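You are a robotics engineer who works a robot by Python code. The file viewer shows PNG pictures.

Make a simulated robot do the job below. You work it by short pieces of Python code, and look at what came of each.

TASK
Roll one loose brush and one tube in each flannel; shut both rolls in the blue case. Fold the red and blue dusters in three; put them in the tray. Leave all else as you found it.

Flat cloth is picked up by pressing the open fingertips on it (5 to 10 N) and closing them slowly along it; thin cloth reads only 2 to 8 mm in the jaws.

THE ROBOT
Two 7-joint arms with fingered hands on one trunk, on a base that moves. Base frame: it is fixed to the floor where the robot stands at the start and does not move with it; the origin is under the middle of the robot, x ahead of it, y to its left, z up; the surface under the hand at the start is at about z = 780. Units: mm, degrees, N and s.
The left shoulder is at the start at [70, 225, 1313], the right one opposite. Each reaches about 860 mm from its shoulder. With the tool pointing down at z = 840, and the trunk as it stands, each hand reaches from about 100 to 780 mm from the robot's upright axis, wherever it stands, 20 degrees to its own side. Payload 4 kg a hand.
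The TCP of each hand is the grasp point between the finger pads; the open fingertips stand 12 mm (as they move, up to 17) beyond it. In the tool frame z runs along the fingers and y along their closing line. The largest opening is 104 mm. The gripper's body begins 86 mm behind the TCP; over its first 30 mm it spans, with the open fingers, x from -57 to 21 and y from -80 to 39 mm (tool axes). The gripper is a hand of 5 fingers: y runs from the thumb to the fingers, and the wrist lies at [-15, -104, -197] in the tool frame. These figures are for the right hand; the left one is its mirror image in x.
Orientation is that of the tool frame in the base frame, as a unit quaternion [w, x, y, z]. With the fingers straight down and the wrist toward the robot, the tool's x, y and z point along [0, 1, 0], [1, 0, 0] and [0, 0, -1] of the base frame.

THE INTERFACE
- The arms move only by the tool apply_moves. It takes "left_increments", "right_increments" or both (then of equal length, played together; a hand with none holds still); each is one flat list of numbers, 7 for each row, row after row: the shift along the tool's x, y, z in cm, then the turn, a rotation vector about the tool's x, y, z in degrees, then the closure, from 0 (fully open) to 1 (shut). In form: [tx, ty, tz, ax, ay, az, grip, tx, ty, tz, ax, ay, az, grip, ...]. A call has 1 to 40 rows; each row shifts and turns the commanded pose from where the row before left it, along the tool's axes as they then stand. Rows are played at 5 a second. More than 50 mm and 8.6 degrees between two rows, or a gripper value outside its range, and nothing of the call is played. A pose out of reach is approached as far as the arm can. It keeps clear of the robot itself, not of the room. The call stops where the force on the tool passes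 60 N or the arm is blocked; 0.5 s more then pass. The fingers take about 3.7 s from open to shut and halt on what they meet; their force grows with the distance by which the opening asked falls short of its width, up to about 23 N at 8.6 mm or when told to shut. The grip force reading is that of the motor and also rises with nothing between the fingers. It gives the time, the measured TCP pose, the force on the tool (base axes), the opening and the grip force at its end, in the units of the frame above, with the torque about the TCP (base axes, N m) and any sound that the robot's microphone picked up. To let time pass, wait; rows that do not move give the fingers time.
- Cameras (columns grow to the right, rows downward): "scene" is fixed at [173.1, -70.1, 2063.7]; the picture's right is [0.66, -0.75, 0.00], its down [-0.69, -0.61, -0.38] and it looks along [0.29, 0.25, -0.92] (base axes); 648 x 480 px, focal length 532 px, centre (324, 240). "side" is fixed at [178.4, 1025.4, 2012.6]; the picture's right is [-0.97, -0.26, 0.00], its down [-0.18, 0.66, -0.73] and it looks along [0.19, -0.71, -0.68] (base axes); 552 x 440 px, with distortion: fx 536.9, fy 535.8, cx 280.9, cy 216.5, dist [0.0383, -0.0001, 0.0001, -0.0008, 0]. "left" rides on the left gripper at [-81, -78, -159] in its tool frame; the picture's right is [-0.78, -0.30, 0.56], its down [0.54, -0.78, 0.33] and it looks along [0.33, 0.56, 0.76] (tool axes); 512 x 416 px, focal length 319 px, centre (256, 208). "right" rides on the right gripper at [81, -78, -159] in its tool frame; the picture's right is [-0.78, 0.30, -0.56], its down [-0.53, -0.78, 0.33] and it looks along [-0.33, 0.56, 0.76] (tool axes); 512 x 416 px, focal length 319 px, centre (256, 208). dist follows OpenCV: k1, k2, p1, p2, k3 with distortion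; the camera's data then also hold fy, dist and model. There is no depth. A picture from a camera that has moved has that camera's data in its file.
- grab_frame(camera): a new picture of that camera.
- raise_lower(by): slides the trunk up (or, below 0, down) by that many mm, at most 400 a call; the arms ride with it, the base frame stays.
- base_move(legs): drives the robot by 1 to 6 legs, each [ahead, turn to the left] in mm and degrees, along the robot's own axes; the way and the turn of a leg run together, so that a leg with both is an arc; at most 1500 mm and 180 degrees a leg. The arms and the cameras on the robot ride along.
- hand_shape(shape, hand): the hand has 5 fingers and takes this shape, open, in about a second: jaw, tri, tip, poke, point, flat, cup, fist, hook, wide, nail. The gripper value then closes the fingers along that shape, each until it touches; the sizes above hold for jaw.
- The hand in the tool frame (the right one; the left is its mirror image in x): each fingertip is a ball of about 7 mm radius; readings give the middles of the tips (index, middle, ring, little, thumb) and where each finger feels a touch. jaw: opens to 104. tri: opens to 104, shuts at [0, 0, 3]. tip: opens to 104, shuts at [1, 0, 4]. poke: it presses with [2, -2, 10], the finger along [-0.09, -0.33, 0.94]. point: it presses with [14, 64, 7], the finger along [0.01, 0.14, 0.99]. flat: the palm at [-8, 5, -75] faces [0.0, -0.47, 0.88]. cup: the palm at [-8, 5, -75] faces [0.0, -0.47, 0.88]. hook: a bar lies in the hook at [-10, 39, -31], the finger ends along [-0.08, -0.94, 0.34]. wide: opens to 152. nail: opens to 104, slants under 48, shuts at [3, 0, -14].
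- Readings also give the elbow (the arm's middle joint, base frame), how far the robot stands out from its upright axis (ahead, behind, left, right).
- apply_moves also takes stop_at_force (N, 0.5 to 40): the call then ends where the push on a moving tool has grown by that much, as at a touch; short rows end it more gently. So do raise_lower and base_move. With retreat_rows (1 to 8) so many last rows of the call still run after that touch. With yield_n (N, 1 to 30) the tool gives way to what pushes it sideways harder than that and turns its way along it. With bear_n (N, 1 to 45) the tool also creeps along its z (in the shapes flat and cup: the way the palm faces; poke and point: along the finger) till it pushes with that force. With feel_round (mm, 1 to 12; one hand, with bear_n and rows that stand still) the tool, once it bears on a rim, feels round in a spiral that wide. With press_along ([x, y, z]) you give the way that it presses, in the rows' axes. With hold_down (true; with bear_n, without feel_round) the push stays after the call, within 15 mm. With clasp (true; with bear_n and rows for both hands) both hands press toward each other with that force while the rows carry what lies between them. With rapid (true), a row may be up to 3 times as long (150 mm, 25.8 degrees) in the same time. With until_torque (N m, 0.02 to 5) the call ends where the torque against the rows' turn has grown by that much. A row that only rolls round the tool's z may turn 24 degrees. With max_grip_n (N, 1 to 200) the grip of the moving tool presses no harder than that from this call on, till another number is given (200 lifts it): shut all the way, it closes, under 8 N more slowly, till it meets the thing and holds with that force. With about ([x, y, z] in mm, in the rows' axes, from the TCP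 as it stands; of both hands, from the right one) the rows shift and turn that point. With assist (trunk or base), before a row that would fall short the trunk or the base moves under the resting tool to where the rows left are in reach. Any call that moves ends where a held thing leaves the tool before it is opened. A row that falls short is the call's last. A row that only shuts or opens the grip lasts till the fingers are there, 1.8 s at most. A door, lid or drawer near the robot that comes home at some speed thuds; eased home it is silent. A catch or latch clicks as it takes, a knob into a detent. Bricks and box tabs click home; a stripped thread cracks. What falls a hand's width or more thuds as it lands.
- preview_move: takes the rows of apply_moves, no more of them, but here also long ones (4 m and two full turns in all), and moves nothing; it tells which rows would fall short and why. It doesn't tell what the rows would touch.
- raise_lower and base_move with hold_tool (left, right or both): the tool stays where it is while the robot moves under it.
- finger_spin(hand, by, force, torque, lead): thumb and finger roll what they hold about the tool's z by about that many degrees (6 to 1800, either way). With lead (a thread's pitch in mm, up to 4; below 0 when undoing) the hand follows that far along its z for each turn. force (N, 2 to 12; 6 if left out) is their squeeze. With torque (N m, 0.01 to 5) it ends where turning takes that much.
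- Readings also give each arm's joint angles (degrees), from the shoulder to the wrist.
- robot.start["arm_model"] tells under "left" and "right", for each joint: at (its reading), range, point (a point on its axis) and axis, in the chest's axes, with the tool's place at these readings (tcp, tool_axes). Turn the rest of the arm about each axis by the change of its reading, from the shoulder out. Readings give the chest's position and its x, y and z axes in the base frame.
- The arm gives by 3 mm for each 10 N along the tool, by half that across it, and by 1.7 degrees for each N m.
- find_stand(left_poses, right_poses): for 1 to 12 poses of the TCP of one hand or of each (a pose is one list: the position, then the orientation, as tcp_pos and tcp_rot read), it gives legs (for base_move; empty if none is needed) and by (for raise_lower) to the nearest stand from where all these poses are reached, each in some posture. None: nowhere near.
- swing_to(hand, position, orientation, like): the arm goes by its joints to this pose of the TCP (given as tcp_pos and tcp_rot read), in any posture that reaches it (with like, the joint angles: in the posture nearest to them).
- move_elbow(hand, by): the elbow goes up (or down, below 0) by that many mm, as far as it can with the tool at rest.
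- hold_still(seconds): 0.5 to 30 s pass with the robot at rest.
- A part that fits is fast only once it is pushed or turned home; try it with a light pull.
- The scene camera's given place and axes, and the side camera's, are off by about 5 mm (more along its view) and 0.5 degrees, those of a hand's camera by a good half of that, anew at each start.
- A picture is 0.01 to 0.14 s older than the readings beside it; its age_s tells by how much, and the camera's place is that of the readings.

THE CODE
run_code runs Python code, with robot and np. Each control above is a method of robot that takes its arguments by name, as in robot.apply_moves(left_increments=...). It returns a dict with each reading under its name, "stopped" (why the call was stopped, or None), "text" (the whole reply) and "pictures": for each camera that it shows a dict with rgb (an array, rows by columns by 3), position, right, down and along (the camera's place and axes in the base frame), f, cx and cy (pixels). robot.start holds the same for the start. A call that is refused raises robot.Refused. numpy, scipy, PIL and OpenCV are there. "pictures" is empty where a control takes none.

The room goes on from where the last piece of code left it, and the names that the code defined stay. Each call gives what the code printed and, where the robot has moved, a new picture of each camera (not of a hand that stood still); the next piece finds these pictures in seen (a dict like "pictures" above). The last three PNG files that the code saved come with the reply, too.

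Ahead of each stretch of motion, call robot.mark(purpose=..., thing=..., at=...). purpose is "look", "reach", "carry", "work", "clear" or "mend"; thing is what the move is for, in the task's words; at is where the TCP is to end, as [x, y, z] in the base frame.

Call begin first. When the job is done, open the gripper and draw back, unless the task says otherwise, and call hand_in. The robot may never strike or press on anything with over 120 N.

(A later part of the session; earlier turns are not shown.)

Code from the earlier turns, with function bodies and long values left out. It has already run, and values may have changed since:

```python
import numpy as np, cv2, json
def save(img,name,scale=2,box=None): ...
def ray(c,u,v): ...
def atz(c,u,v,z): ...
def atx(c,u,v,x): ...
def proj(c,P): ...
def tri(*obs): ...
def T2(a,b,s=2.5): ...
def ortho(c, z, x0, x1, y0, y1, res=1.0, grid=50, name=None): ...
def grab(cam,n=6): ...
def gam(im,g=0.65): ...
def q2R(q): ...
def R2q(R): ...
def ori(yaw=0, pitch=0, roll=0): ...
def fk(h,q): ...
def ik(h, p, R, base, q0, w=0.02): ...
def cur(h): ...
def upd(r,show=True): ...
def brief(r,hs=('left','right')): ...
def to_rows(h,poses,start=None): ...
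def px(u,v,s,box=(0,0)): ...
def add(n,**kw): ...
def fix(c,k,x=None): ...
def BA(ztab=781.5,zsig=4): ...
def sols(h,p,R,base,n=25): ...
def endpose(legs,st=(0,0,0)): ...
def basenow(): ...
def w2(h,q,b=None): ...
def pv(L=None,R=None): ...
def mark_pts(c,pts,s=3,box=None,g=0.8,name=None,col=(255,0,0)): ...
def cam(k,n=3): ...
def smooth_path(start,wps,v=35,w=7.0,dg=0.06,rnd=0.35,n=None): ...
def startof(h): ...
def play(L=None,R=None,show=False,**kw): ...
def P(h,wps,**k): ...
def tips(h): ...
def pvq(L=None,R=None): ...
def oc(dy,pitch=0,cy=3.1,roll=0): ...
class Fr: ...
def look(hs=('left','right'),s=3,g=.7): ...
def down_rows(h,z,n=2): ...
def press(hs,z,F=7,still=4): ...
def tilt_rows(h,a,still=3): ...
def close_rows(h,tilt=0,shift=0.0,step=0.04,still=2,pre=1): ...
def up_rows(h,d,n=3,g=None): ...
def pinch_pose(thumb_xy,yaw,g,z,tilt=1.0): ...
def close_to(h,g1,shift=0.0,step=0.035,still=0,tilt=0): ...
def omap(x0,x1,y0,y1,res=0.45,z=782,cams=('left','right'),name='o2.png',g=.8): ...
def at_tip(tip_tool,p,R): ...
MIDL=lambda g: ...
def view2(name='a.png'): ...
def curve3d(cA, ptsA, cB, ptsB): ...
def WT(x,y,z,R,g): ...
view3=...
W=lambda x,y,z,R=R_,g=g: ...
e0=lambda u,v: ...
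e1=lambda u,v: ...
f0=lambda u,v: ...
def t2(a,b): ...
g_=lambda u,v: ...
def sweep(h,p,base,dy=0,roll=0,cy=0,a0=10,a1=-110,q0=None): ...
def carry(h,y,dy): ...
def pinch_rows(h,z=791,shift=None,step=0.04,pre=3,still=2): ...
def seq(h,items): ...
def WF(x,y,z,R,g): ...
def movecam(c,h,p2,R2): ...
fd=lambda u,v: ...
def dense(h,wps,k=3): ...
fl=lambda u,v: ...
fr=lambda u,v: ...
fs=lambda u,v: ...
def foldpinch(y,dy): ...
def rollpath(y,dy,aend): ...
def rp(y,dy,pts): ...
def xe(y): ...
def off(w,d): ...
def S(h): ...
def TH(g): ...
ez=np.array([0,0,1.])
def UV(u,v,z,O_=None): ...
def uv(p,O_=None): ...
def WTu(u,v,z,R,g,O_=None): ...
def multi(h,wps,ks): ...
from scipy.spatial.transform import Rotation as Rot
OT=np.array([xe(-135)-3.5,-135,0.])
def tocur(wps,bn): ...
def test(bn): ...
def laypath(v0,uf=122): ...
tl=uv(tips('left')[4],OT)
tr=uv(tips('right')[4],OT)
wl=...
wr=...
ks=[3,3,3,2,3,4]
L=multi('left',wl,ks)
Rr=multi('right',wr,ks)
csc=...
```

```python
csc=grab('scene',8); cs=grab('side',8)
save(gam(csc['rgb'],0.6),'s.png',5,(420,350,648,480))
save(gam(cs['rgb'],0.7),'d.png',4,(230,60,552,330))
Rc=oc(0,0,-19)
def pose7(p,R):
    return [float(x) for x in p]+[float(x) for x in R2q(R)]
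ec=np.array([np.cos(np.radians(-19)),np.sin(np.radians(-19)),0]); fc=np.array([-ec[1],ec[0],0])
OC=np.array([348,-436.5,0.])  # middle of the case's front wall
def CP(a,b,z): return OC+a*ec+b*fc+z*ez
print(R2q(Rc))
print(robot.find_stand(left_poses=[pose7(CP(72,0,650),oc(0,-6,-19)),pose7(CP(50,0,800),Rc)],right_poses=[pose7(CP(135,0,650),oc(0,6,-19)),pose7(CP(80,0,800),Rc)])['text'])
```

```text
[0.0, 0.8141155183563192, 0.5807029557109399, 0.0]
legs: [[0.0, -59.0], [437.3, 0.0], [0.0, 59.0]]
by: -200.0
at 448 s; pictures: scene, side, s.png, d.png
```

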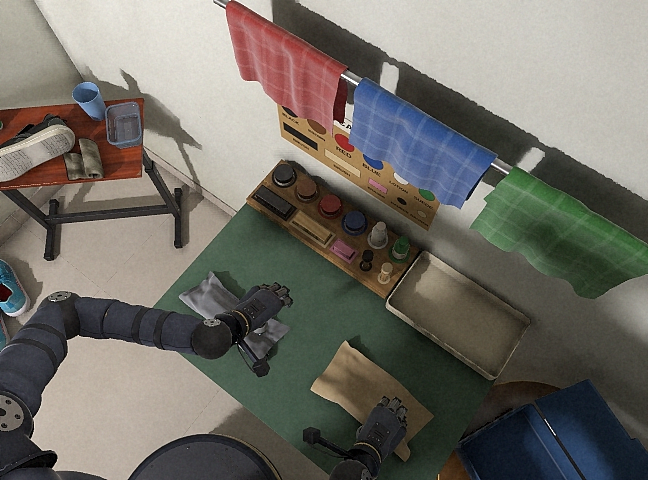

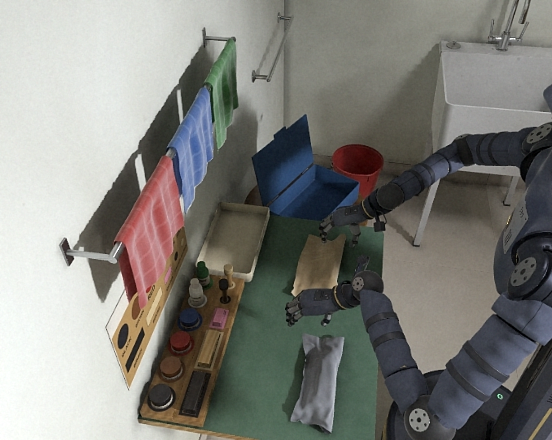

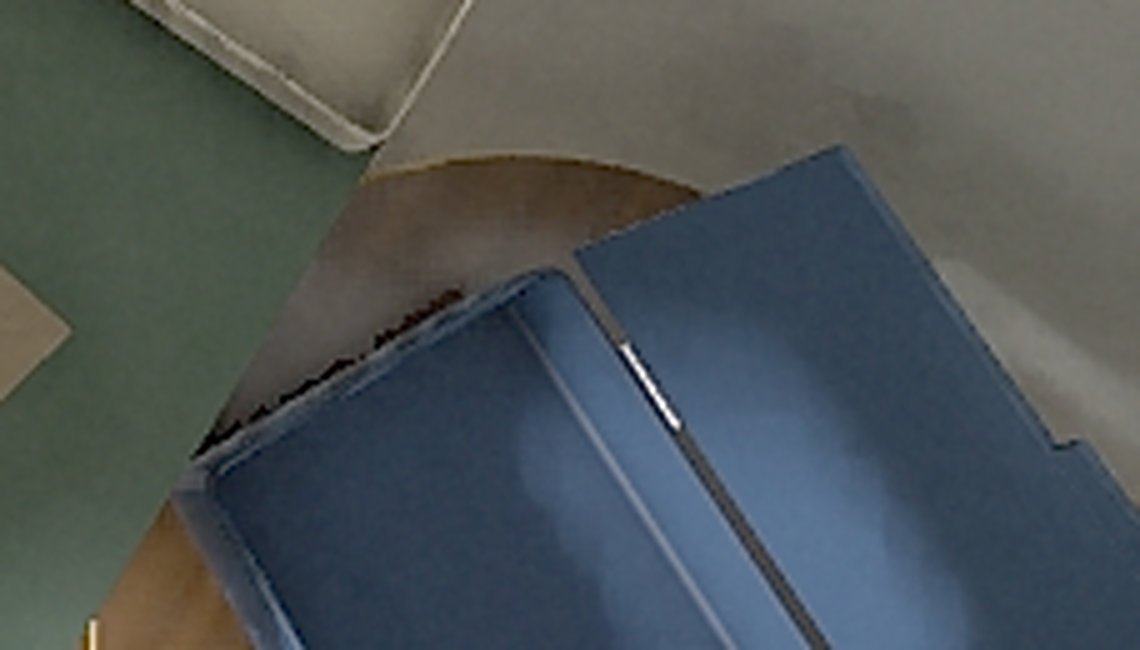

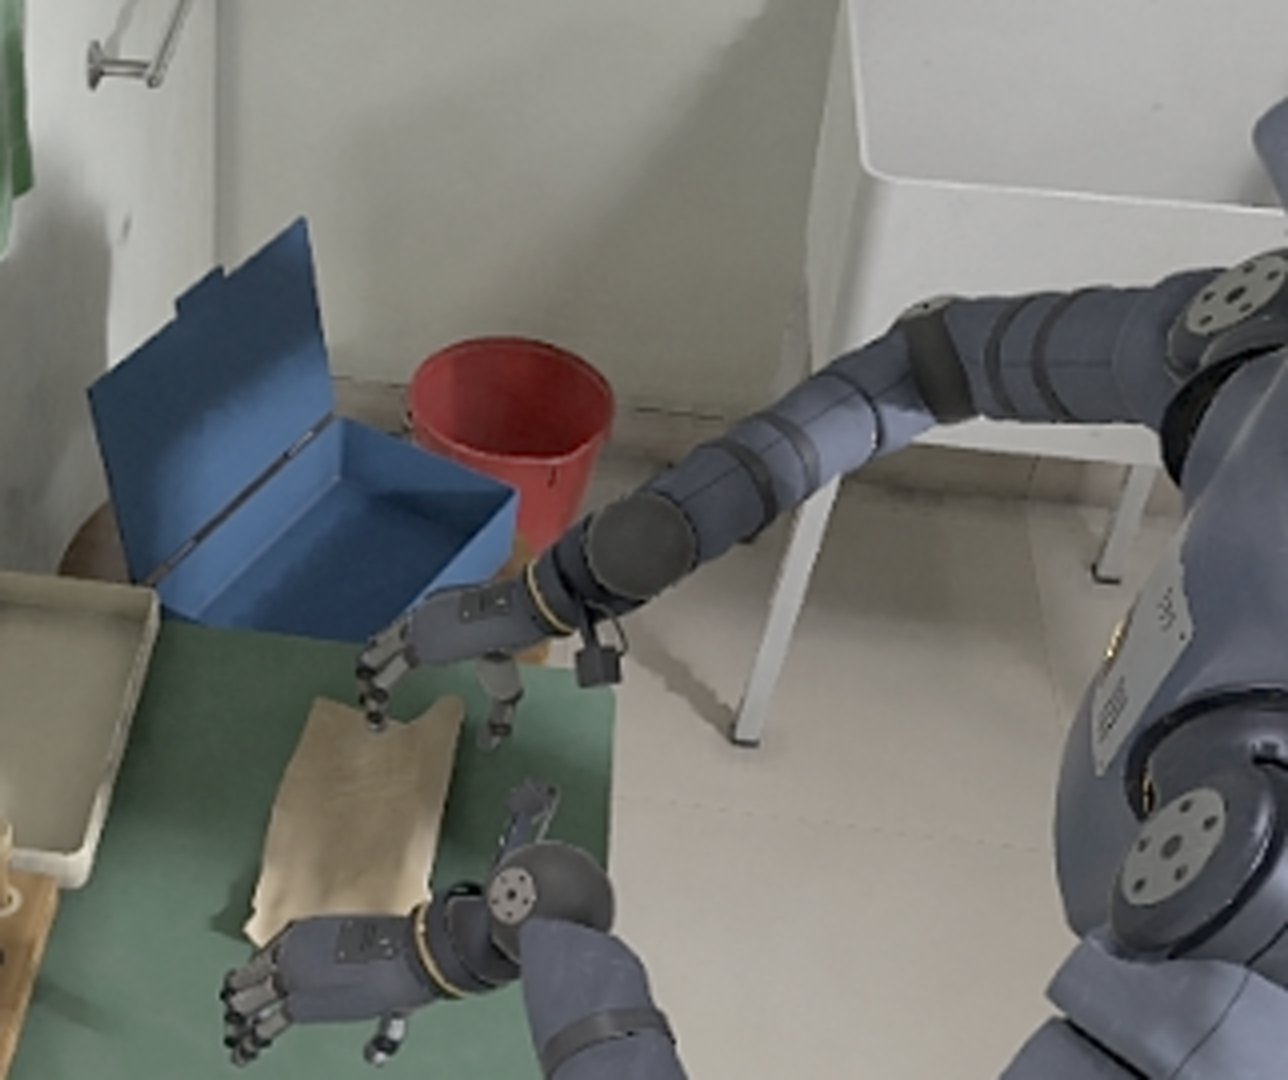

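```python
pts=[atz(csc,420+u/5,350+v/5,632) for u,v in [(362,180),(510,155),(700,192),(86,645)]]+[atz(cs,230+u/4,60+v/4,632) for u,v in [(60,570),(105,505),(548,650),(530,555)]]
pts=np.array(pts); print(np.round(pts[:,:2]))
A=np.c_[2*pts[:,0],2*pts[:,1],np.ones(len(pts))]; sol=np.linalg.lstsq(A,(pts[:,:2]**2).sum(1),rcond=None)[0]; print('stool',sol[:2],np.sqrt(sol[2]+sol[0]**2+sol[1]**2))
print('sink legs',np.round(atz(cs,230+745/4,60+742/4,0)),np.round(atz(cs,230+1105/4,60+578/4,0)))
def tcase(bn):
    print('==',bn,'dist stool',round(np.hypot(bn[0]-sol[0],bn[1]-sol[1])))
    b=basenow()
    pl=[(np.array([b[0],b[1],0])+Rot.from_euler('z',b[2],degrees=True).apply([420,200,b[3]-250]),oc(0,0,b[2]),0.8)]
    pr=[(np.array([b[0],b[1],0])+Rot.from_euler('z',b[2],degrees=True).apply([400,-330,b[3]-250]),oc(0,0,b[2]),0.8)]
    w=tocur([(CP(70,0,800),Rc,0.8),(CP(70,0,710),Rc,0.8),(CP(135,0,648),oc(0,6,-19),0.8)],bn)
    Rr=multi('right',w,[8,2,3]); L=multi('left',pl,[5]); L+= [L[-1]]*(len(Rr)-5); pvq(L,Rr)
    w=tocur([(CP(50,0,850),Rc,0.8),(CP(50,0,700),oc(0,-6,-19),0.8),(CP(70,0,648),oc(0,-6,-19),0.8)],bn)
    L=multi('left',w,[10,3,3]); Rr=multi('right',pr,[5]); Rr+= [Rr[-1]]*(len(L)-5); pvq(L,Rr)
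for bn in [(-60,-300,-25,1110),(-50,-330,-19,1110),(-40,-220,-35,1110),(-60,-300,-35,1110),(-80,-380,-15,1110)]: tcase(bn)
```

```text
[[ 602. -279.]
 [ 664. -330.]
 [ 714. -415.]
 [ 328. -304.]
 [ 716. -451.]
 [ 702. -557.]
 [ 242. -460.]
 [ 278. -591.]]
stool [ 482.1 -479. ] 235.58522539462479
sink legs [   -1. -1033.     0.] [ -460. -1487.     0.]
== (-60, -300, -25, 1110) dist stool 571
PREVIEW 13 every row is in reach
PREVIEW 16 every row is in reach
== (-50, -330, -19, 1110) dist stool 553
PREVIEW 13 every row is in reach
PREVIEW 16 every row is in reach
== (-40, -220, -35, 1110) dist stool 583
PREVIEW 13 every row is in reach
PREVIEW 16 every row is in reach
== (-60, -300, -35, 1110) dist stool 571
PREVIEW 13 every row is in reach
PREVIEW 16 every row is in reach
== (-80, -380, -15, 1110) dist stool 571
PREVIEW 13 every row is in reach
PREVIEW 16 every row is in reach
at 448 s; pictures: scene, side
```

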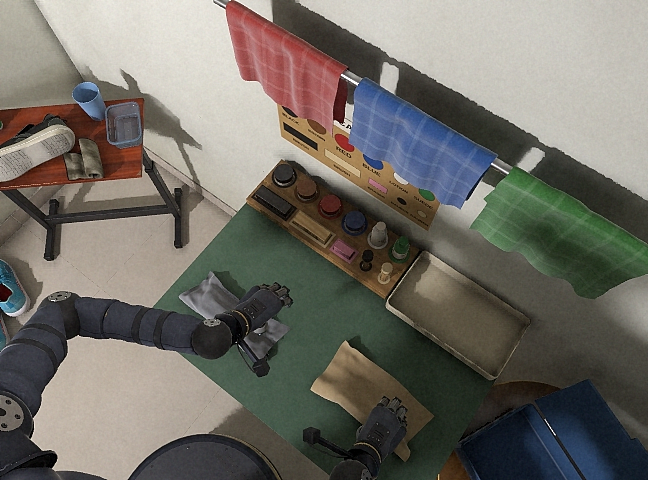

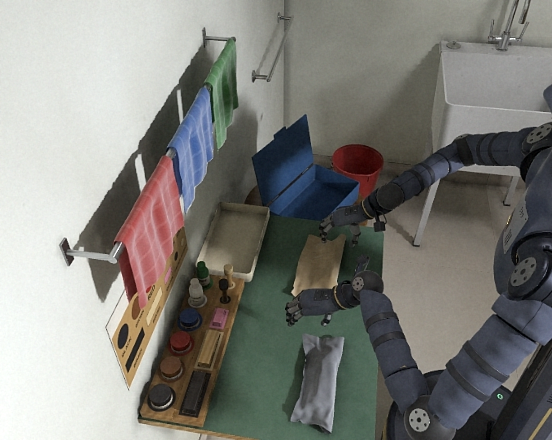

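```python
print([uv(atz(csc,290+u/8,330+v/8,800),OT).tolist() for u,v in [(385,585),(580,755),(165,475),(925,1055)]],[uv(atz(csc,290+u/8,330+v/8,783),OT).tolist() for u,v in [(445,82),(700,290),(880,425),(1155,688)]])
L=smooth_path(S('left'),[(UV(45,0,862),oc(0,0,4.9),0.2)],n=5)
Rr=smooth_path(S('right'),[(UV(152,40,852,OT),oc(0,0,4.9),0.25)],n=5)
robot.mark(purpose='reach', thing='both flannel rolls', at=[float(x) for x in L[-1][0]])
r=play(L,Rr)
view3()
cs=grab('side',8); save(gam(cs['rgb'],0.7),'d.png',5,(270,205,400,440))
```

```text
[[134.0, 112.0, 800.0], [130.0, 41.0, 800.0], [121.0, 180.0, 800.0], [122.0, -80.0, 800.0]] [[265.0, 183.0, 783.0], [259.0, 87.0, 783.0], [258.0, 22.0, 783.0], [244.0, -81.0, 783.0]]
t 449.3 stopped None
  left [257.1, 307.7, 862.0] F [-0.6, 0.7, -0.6] gap 82.9 gf 0.0 q [13.4, 57.4, -42.5, 123.5, 16.0, -71.8, 67.5]
  right [311.2, -82.1, 852.7] F [-2.0, -0.8, 0.2] gap 75.1 gf 0.1 q [45.2, 36.2, -70.4, 102.1, 24.0, -65.0, 56.2]
   err left [-0.7 -1.1  0. ] 0.3
   err right [0.1 0.1 0.7] 0.1
    ["left joints allow a turn about the tool's z of: [240.0, -50.0]", "right joints allow a turn about the tool's z of: [80.0, -200.0]"]
at 449 s; pictures: scene, right, left, side, a.png, d.png
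```

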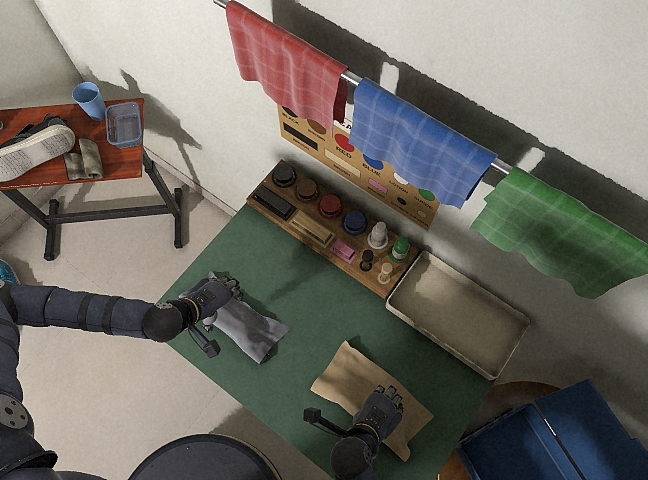

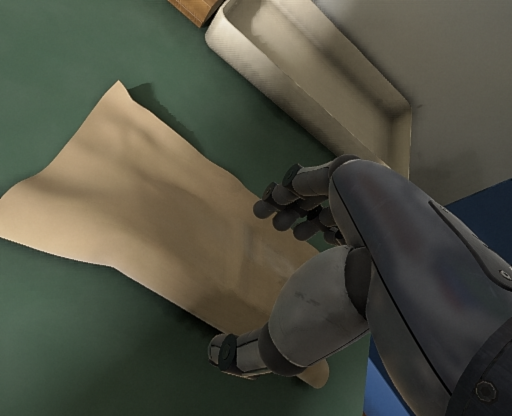

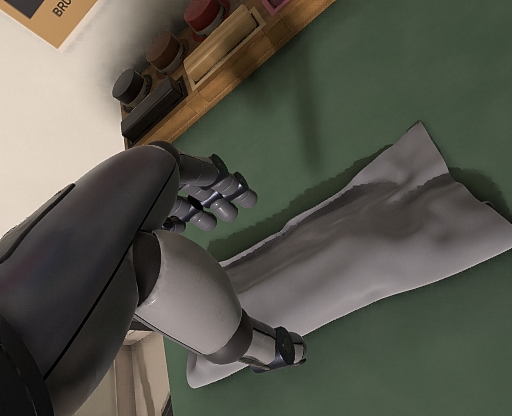

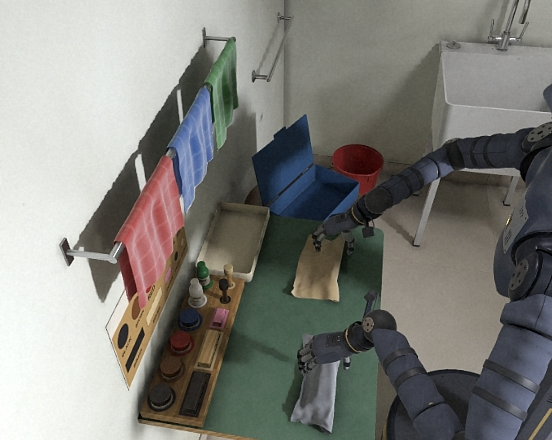

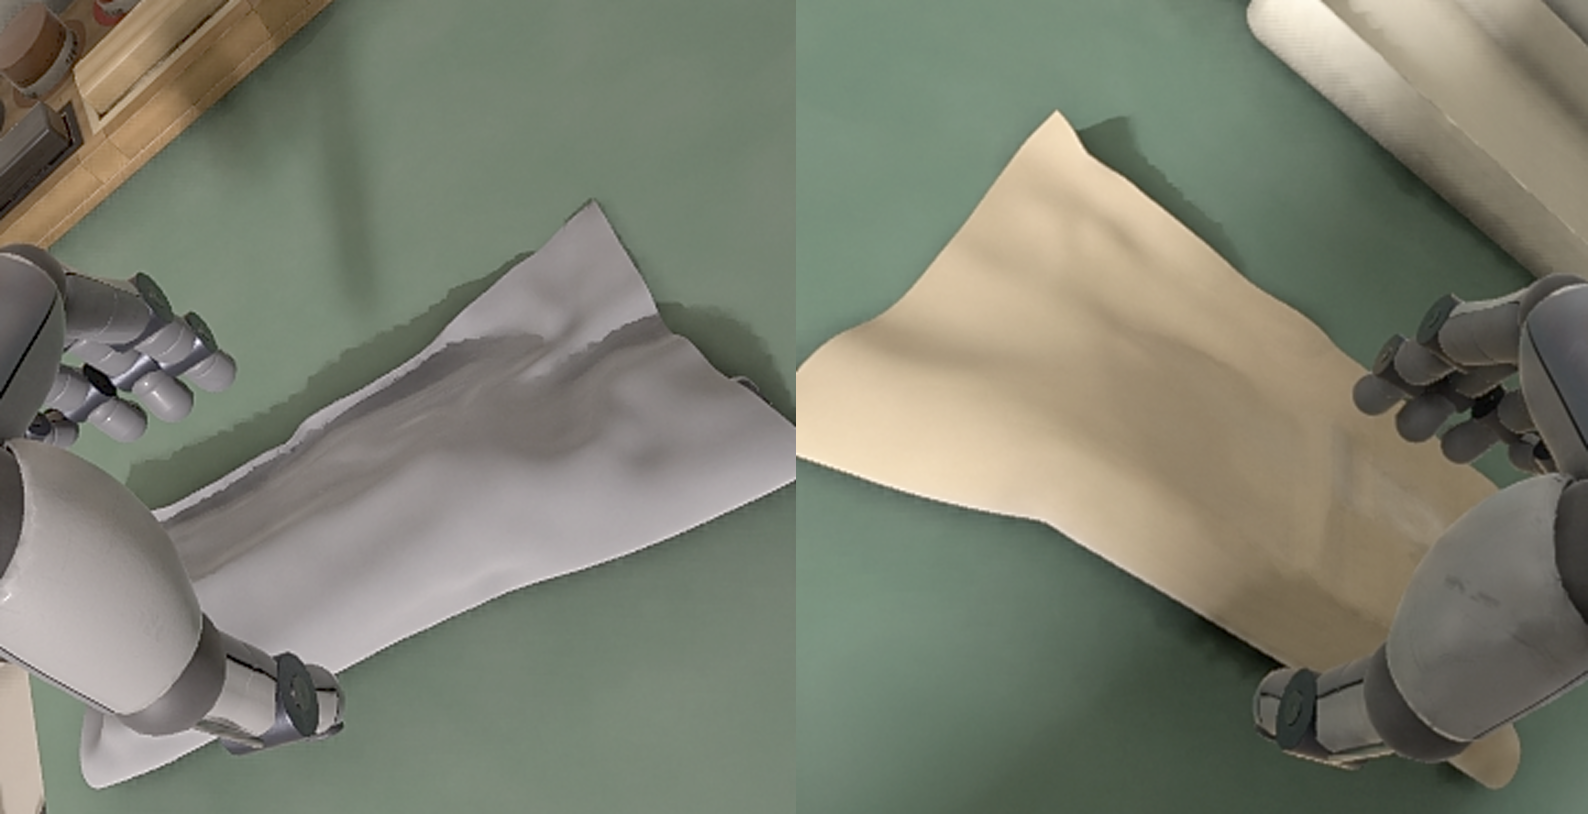

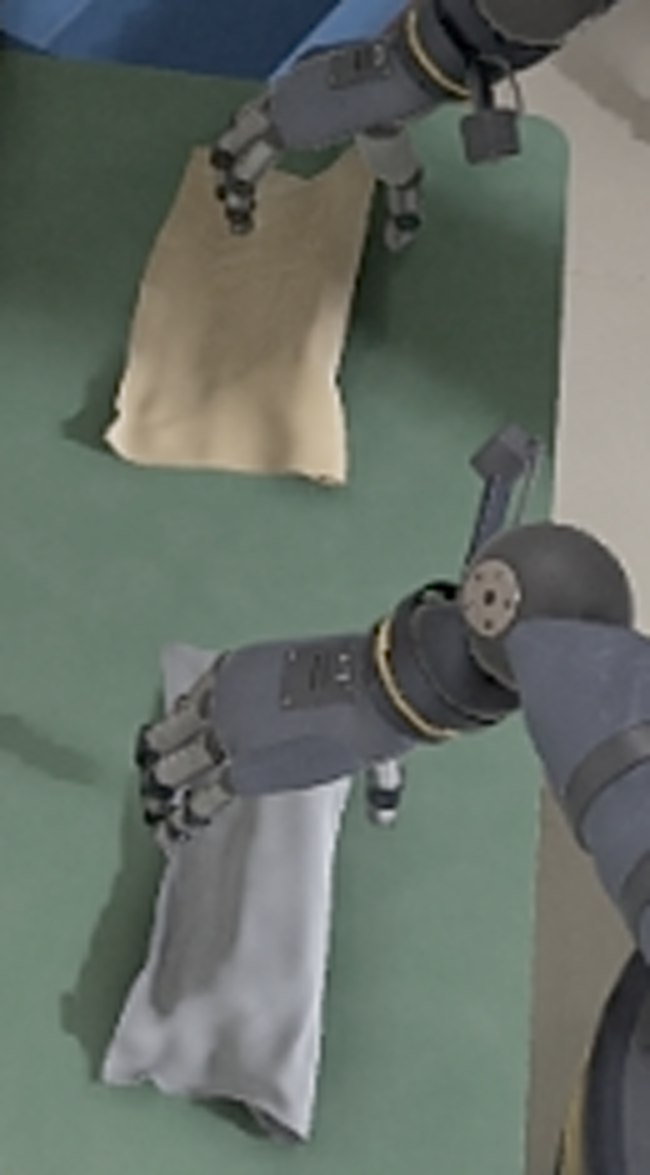

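```python
Rg=oc(0,0,4.9)
L=multi('left',[(UV(36,-3,818),Rg,0.42)],[4]); Rr=multi('right',[(UV(160,47,818,OT),Rg,0.35)],[4])
robot.mark(purpose='reach', thing='both flannel rolls', at=[float(x) for x in UV(160,47,794,OT)])
r=play(L,Rr)
L=multi('left',[(UV(36,-3,795),Rg,0.43)],[5]); Rr=multi('right',[(UV(160,47,795,OT),Rg,0.35)],[5])
r=play(L,Rr,stop_at_force=7)
view3()
print([uv(t).tolist() for t in tips('left')]); print([uv(t,OT).tolist() for t in tips('right')])
```

```text
t 451.1 stopped None
  left [248.3, 303.9, 817.5] F [0.4, 2.0, 0.4] gap 60.6 gf 0.0 q [10.7, 55.0, -45.9, 119.0, 9.7, -67.2, 70.1]
  right [319.4, -74.9, 819.6] F [-1.5, 0.6, 1.3] gap 67.0 gf 0.1 q [43.3, 33.2, -71.2, 96.1, 21.2, -61.0, 56.2]
   err left [-0.8 -1.2 -0.5] 0.3
   err right [ 0.9 -0.4  1.6] 0.2
    ["left joints allow a turn about the tool's z of: [240.0, -90.0]", "right joints allow a turn about the tool's z of: [160.0, -150.0]"]
t 452.6 stopped None
  left [248.9, 304.2, 795.1] F [0.9, 2.0, 1.3] gap 60.6 gf 0.0 q [9.5, 53.3, -46.6, 115.4, 7.2, -64.4, 70.5]
  right [319.2, -74.5, 795.8] F [-1.9, -0.1, 1.5] gap 67.0 gf 0.1 q [41.5, 32.0, -71.6, 92.7, 19.2, -58.1, 56.4]
   err left [-0.2 -0.9  0.1] 0.2
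   err right [0.7 0.  0.8] 0.2
    ["left joints allow a turn about the tool's z of: [50.0, -100.0]", "right joints allow a turn about the tool's z of: [150.0, -140.0]"]
[[72.0, -9.0, 791.0], [73.0, 8.0, 791.0], [73.0, 24.0, 796.0], [76.0, 38.0, 807.0], [-2.0, -5.0, 792.0]]
[[202.0, 53.0, 792.0], [201.0, 36.0, 792.0], [202.0, 19.0, 795.0], [204.0, 4.0, 809.0], [119.0, 47.0, 793.0]]
at 453 s; pictures: scene, right, left, side, a.png
```

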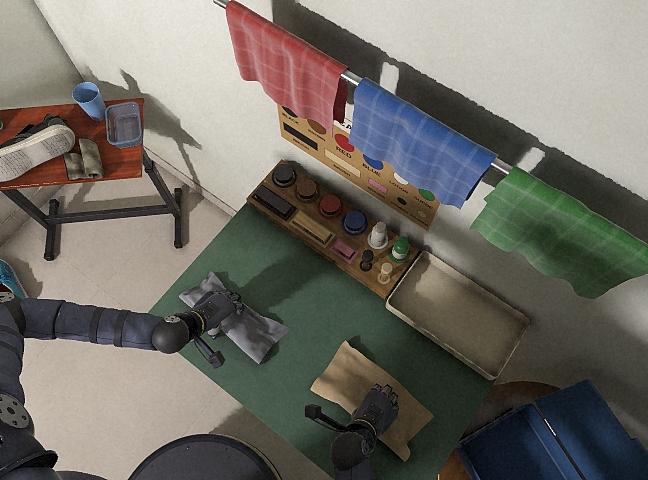

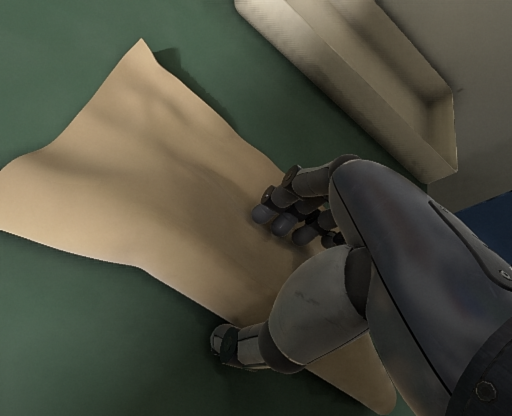

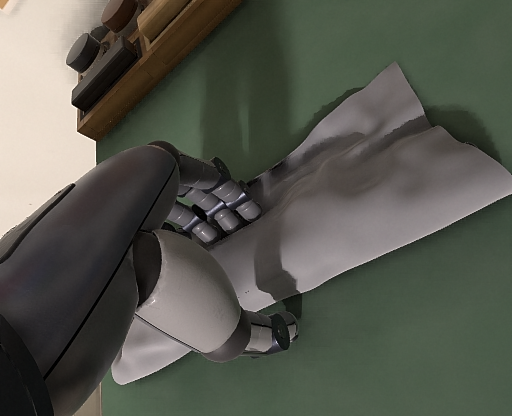

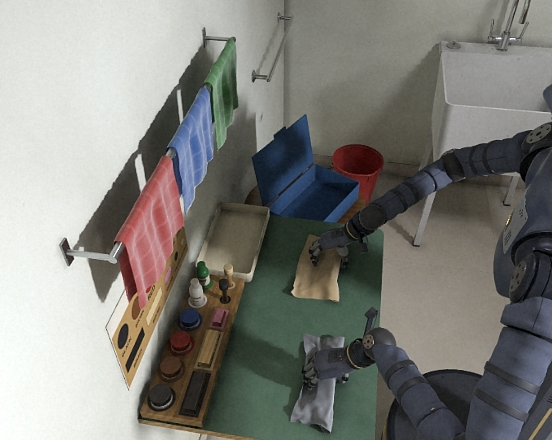

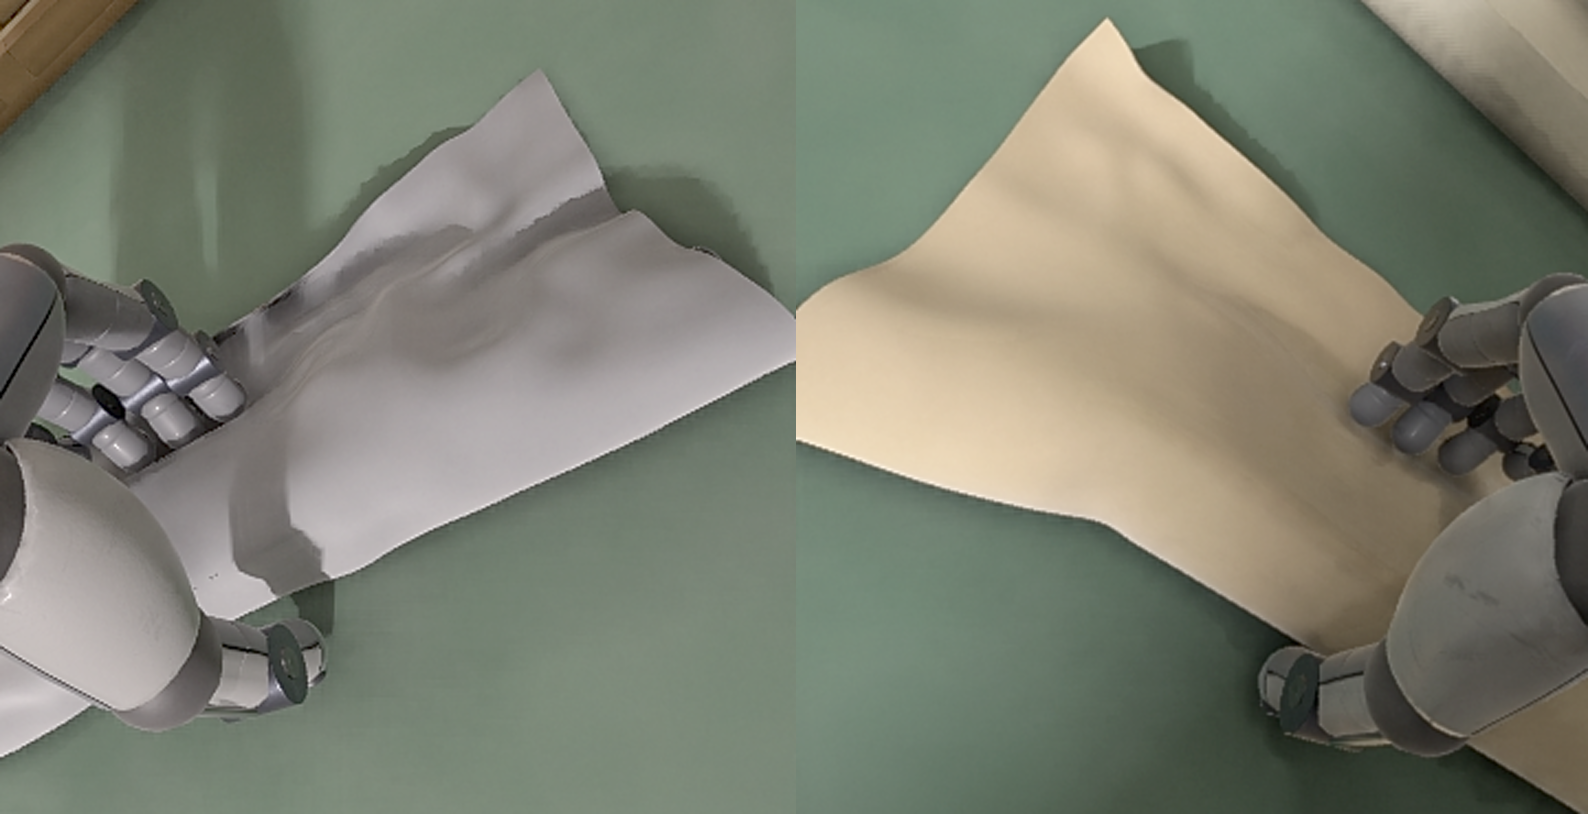

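```python
gs=list(np.arange(0.39,0.80,0.04))+[0.8]*3
L=[(UV(36,-3,794.5),Rg,max(0.43,g)) for g in gs]; Rr=[(UV(160,47,793.5,OT),Rg,g) for g in gs]
r=play(L,Rr,max_grip_n=7)
view3()
print([uv(t).tolist() for t in tips('left')]); print([uv(t,OT).tolist() for t in tips('right')])
cs=grab('side',8); save(gam(cs['rgb'],0.7),'d.png',5,(270,205,400,440))
```

```text
t 456.7 stopped None
  left [249.1, 304.2, 794.5] F [0.9, 2.3, 2.4] gap 37.4 gf 6.2 q [9.5, 53.2, -46.6, 115.3, 7.2, -64.3, 70.4]
  right [319.1, -75.0, 794.8] F [-0.3, 0.9, 1.5] gap 48.7 gf 7.8 q [41.4, 32.0, -71.6, 92.6, 19.1, -57.9, 56.4]
   err left [-0.  -0.9  0. ] 0.2
   err right [ 0.6 -0.5  1.3] 0.2
    ['left_mean force: [0.99, 2.44, 1.64]', 'left_touch: [-, -, -, -, [0.7, -18.5, 3.1]]', 'right_mean force: [-0.48, 0.79, 1.18]', 'right_touch: [-, -, -, -, [0.8, -24.0, 2.0]]', "left joints allow a turn about the tool's z of: [50.0, -100.0]", "right joints allow a turn about the tool's z of: [150.0, -140.0]"]
[[60.0, -10.0, 790.0], [63.0, 7.0, 790.0], [64.0, 23.0, 794.0], [58.0, 38.0, 806.0], [10.0, -5.0, 792.0]]
[[193.0, 52.0, 791.0], [193.0, 35.0, 790.0], [190.0, 19.0, 795.0], [191.0, 4.0, 807.0], [129.0, 47.0, 792.0]]
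at 457 s; pictures: scene, right, left, side, a.png, d.png
```

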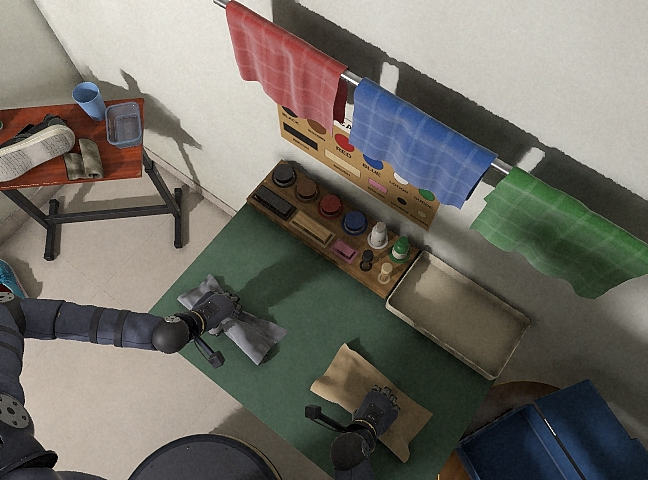

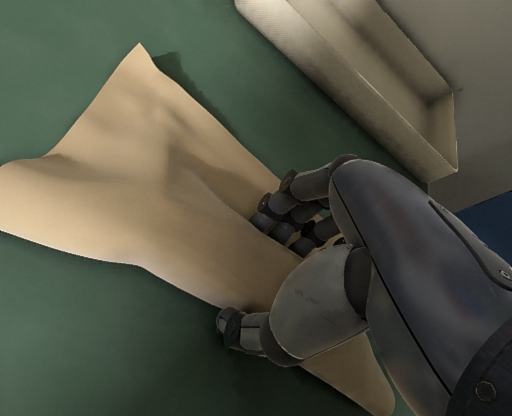

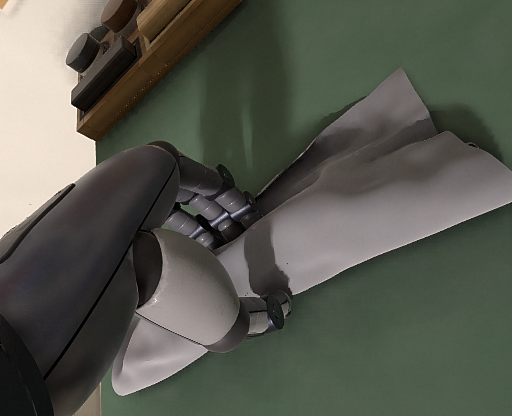

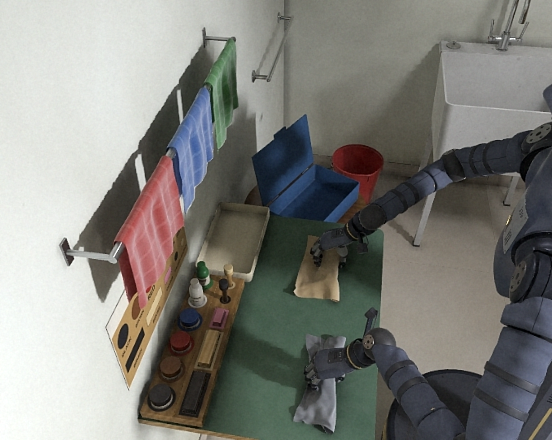

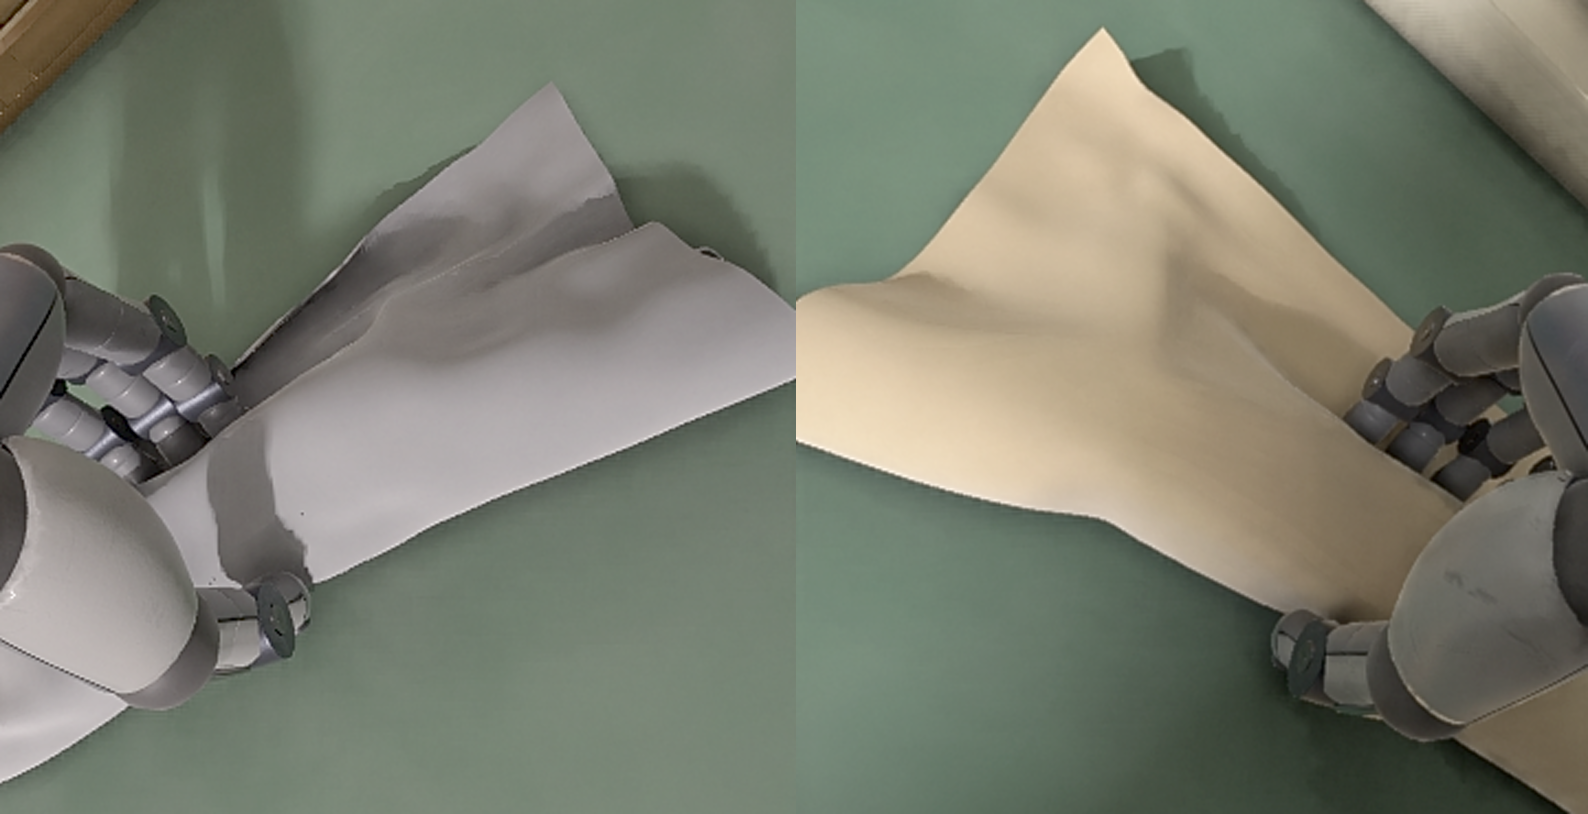

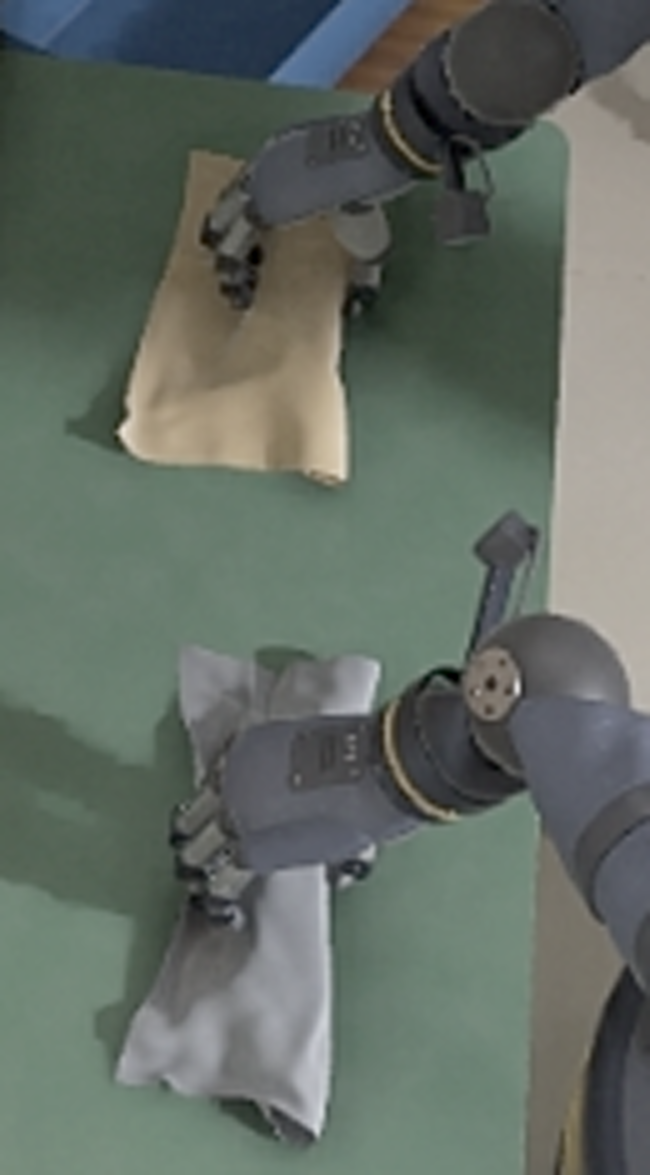

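```python
L=multi('left',[(UV(37,-3,805),Rg,0.8),(UV(42,-15,885),Rg,0.8)],[2,6]); Rr=multi('right',[(UV(161,47,805,OT),Rg,0.8),(UV(165,45,885,OT),Rg,0.8)],[2,6])
robot.mark(purpose='carry', thing='both flannel rolls', at=[float(x) for x in Rr[-1][0]])
r=play(L,Rr,max_grip_n=8)
view3()
cs=grab('side',8); save(gam(cs['rgb'],0.7),'d.png',5,(270,185,400,440))
csc=grab('scene',8); save(gam(csc['rgb'],0.7),'s.png',4,(140,240,460,480))
```

```text
t 458.2 stopped stopped in row 6 (right hand): the held thing left the tool; the commanded pose is now the measured one
  left [253.8, 297.2, 854.9] F [-0.1, 2.1, -0.9] gap 25.2 gf 2.2 q [13.4, 55.4, -43.7, 123.2, 13.8, -72.8, 68.0]
  right [322.6, -75.4, 856.7] F [-1.0, -0.1, -1.7] gap 21.8 gf 0.1 q [46.2, 34.4, -69.9, 100.0, 24.7, -65.4, 55.1]
   err left [ -2.3   3.6 -30.1] 0.3
   err right [ -1.1   0.7 -28.3] 0.2
    ["left joints allow a turn about the tool's z of: [240.0, -50.0]", "right joints allow a turn about the tool's z of: [80.0, -190.0]", 'stopped in row 6 (right hand): the held thing left the tool; the commanded pose is now the measured one']
at 458 s; pictures: scene, right, left, side, a.png, d.png, s.png
```

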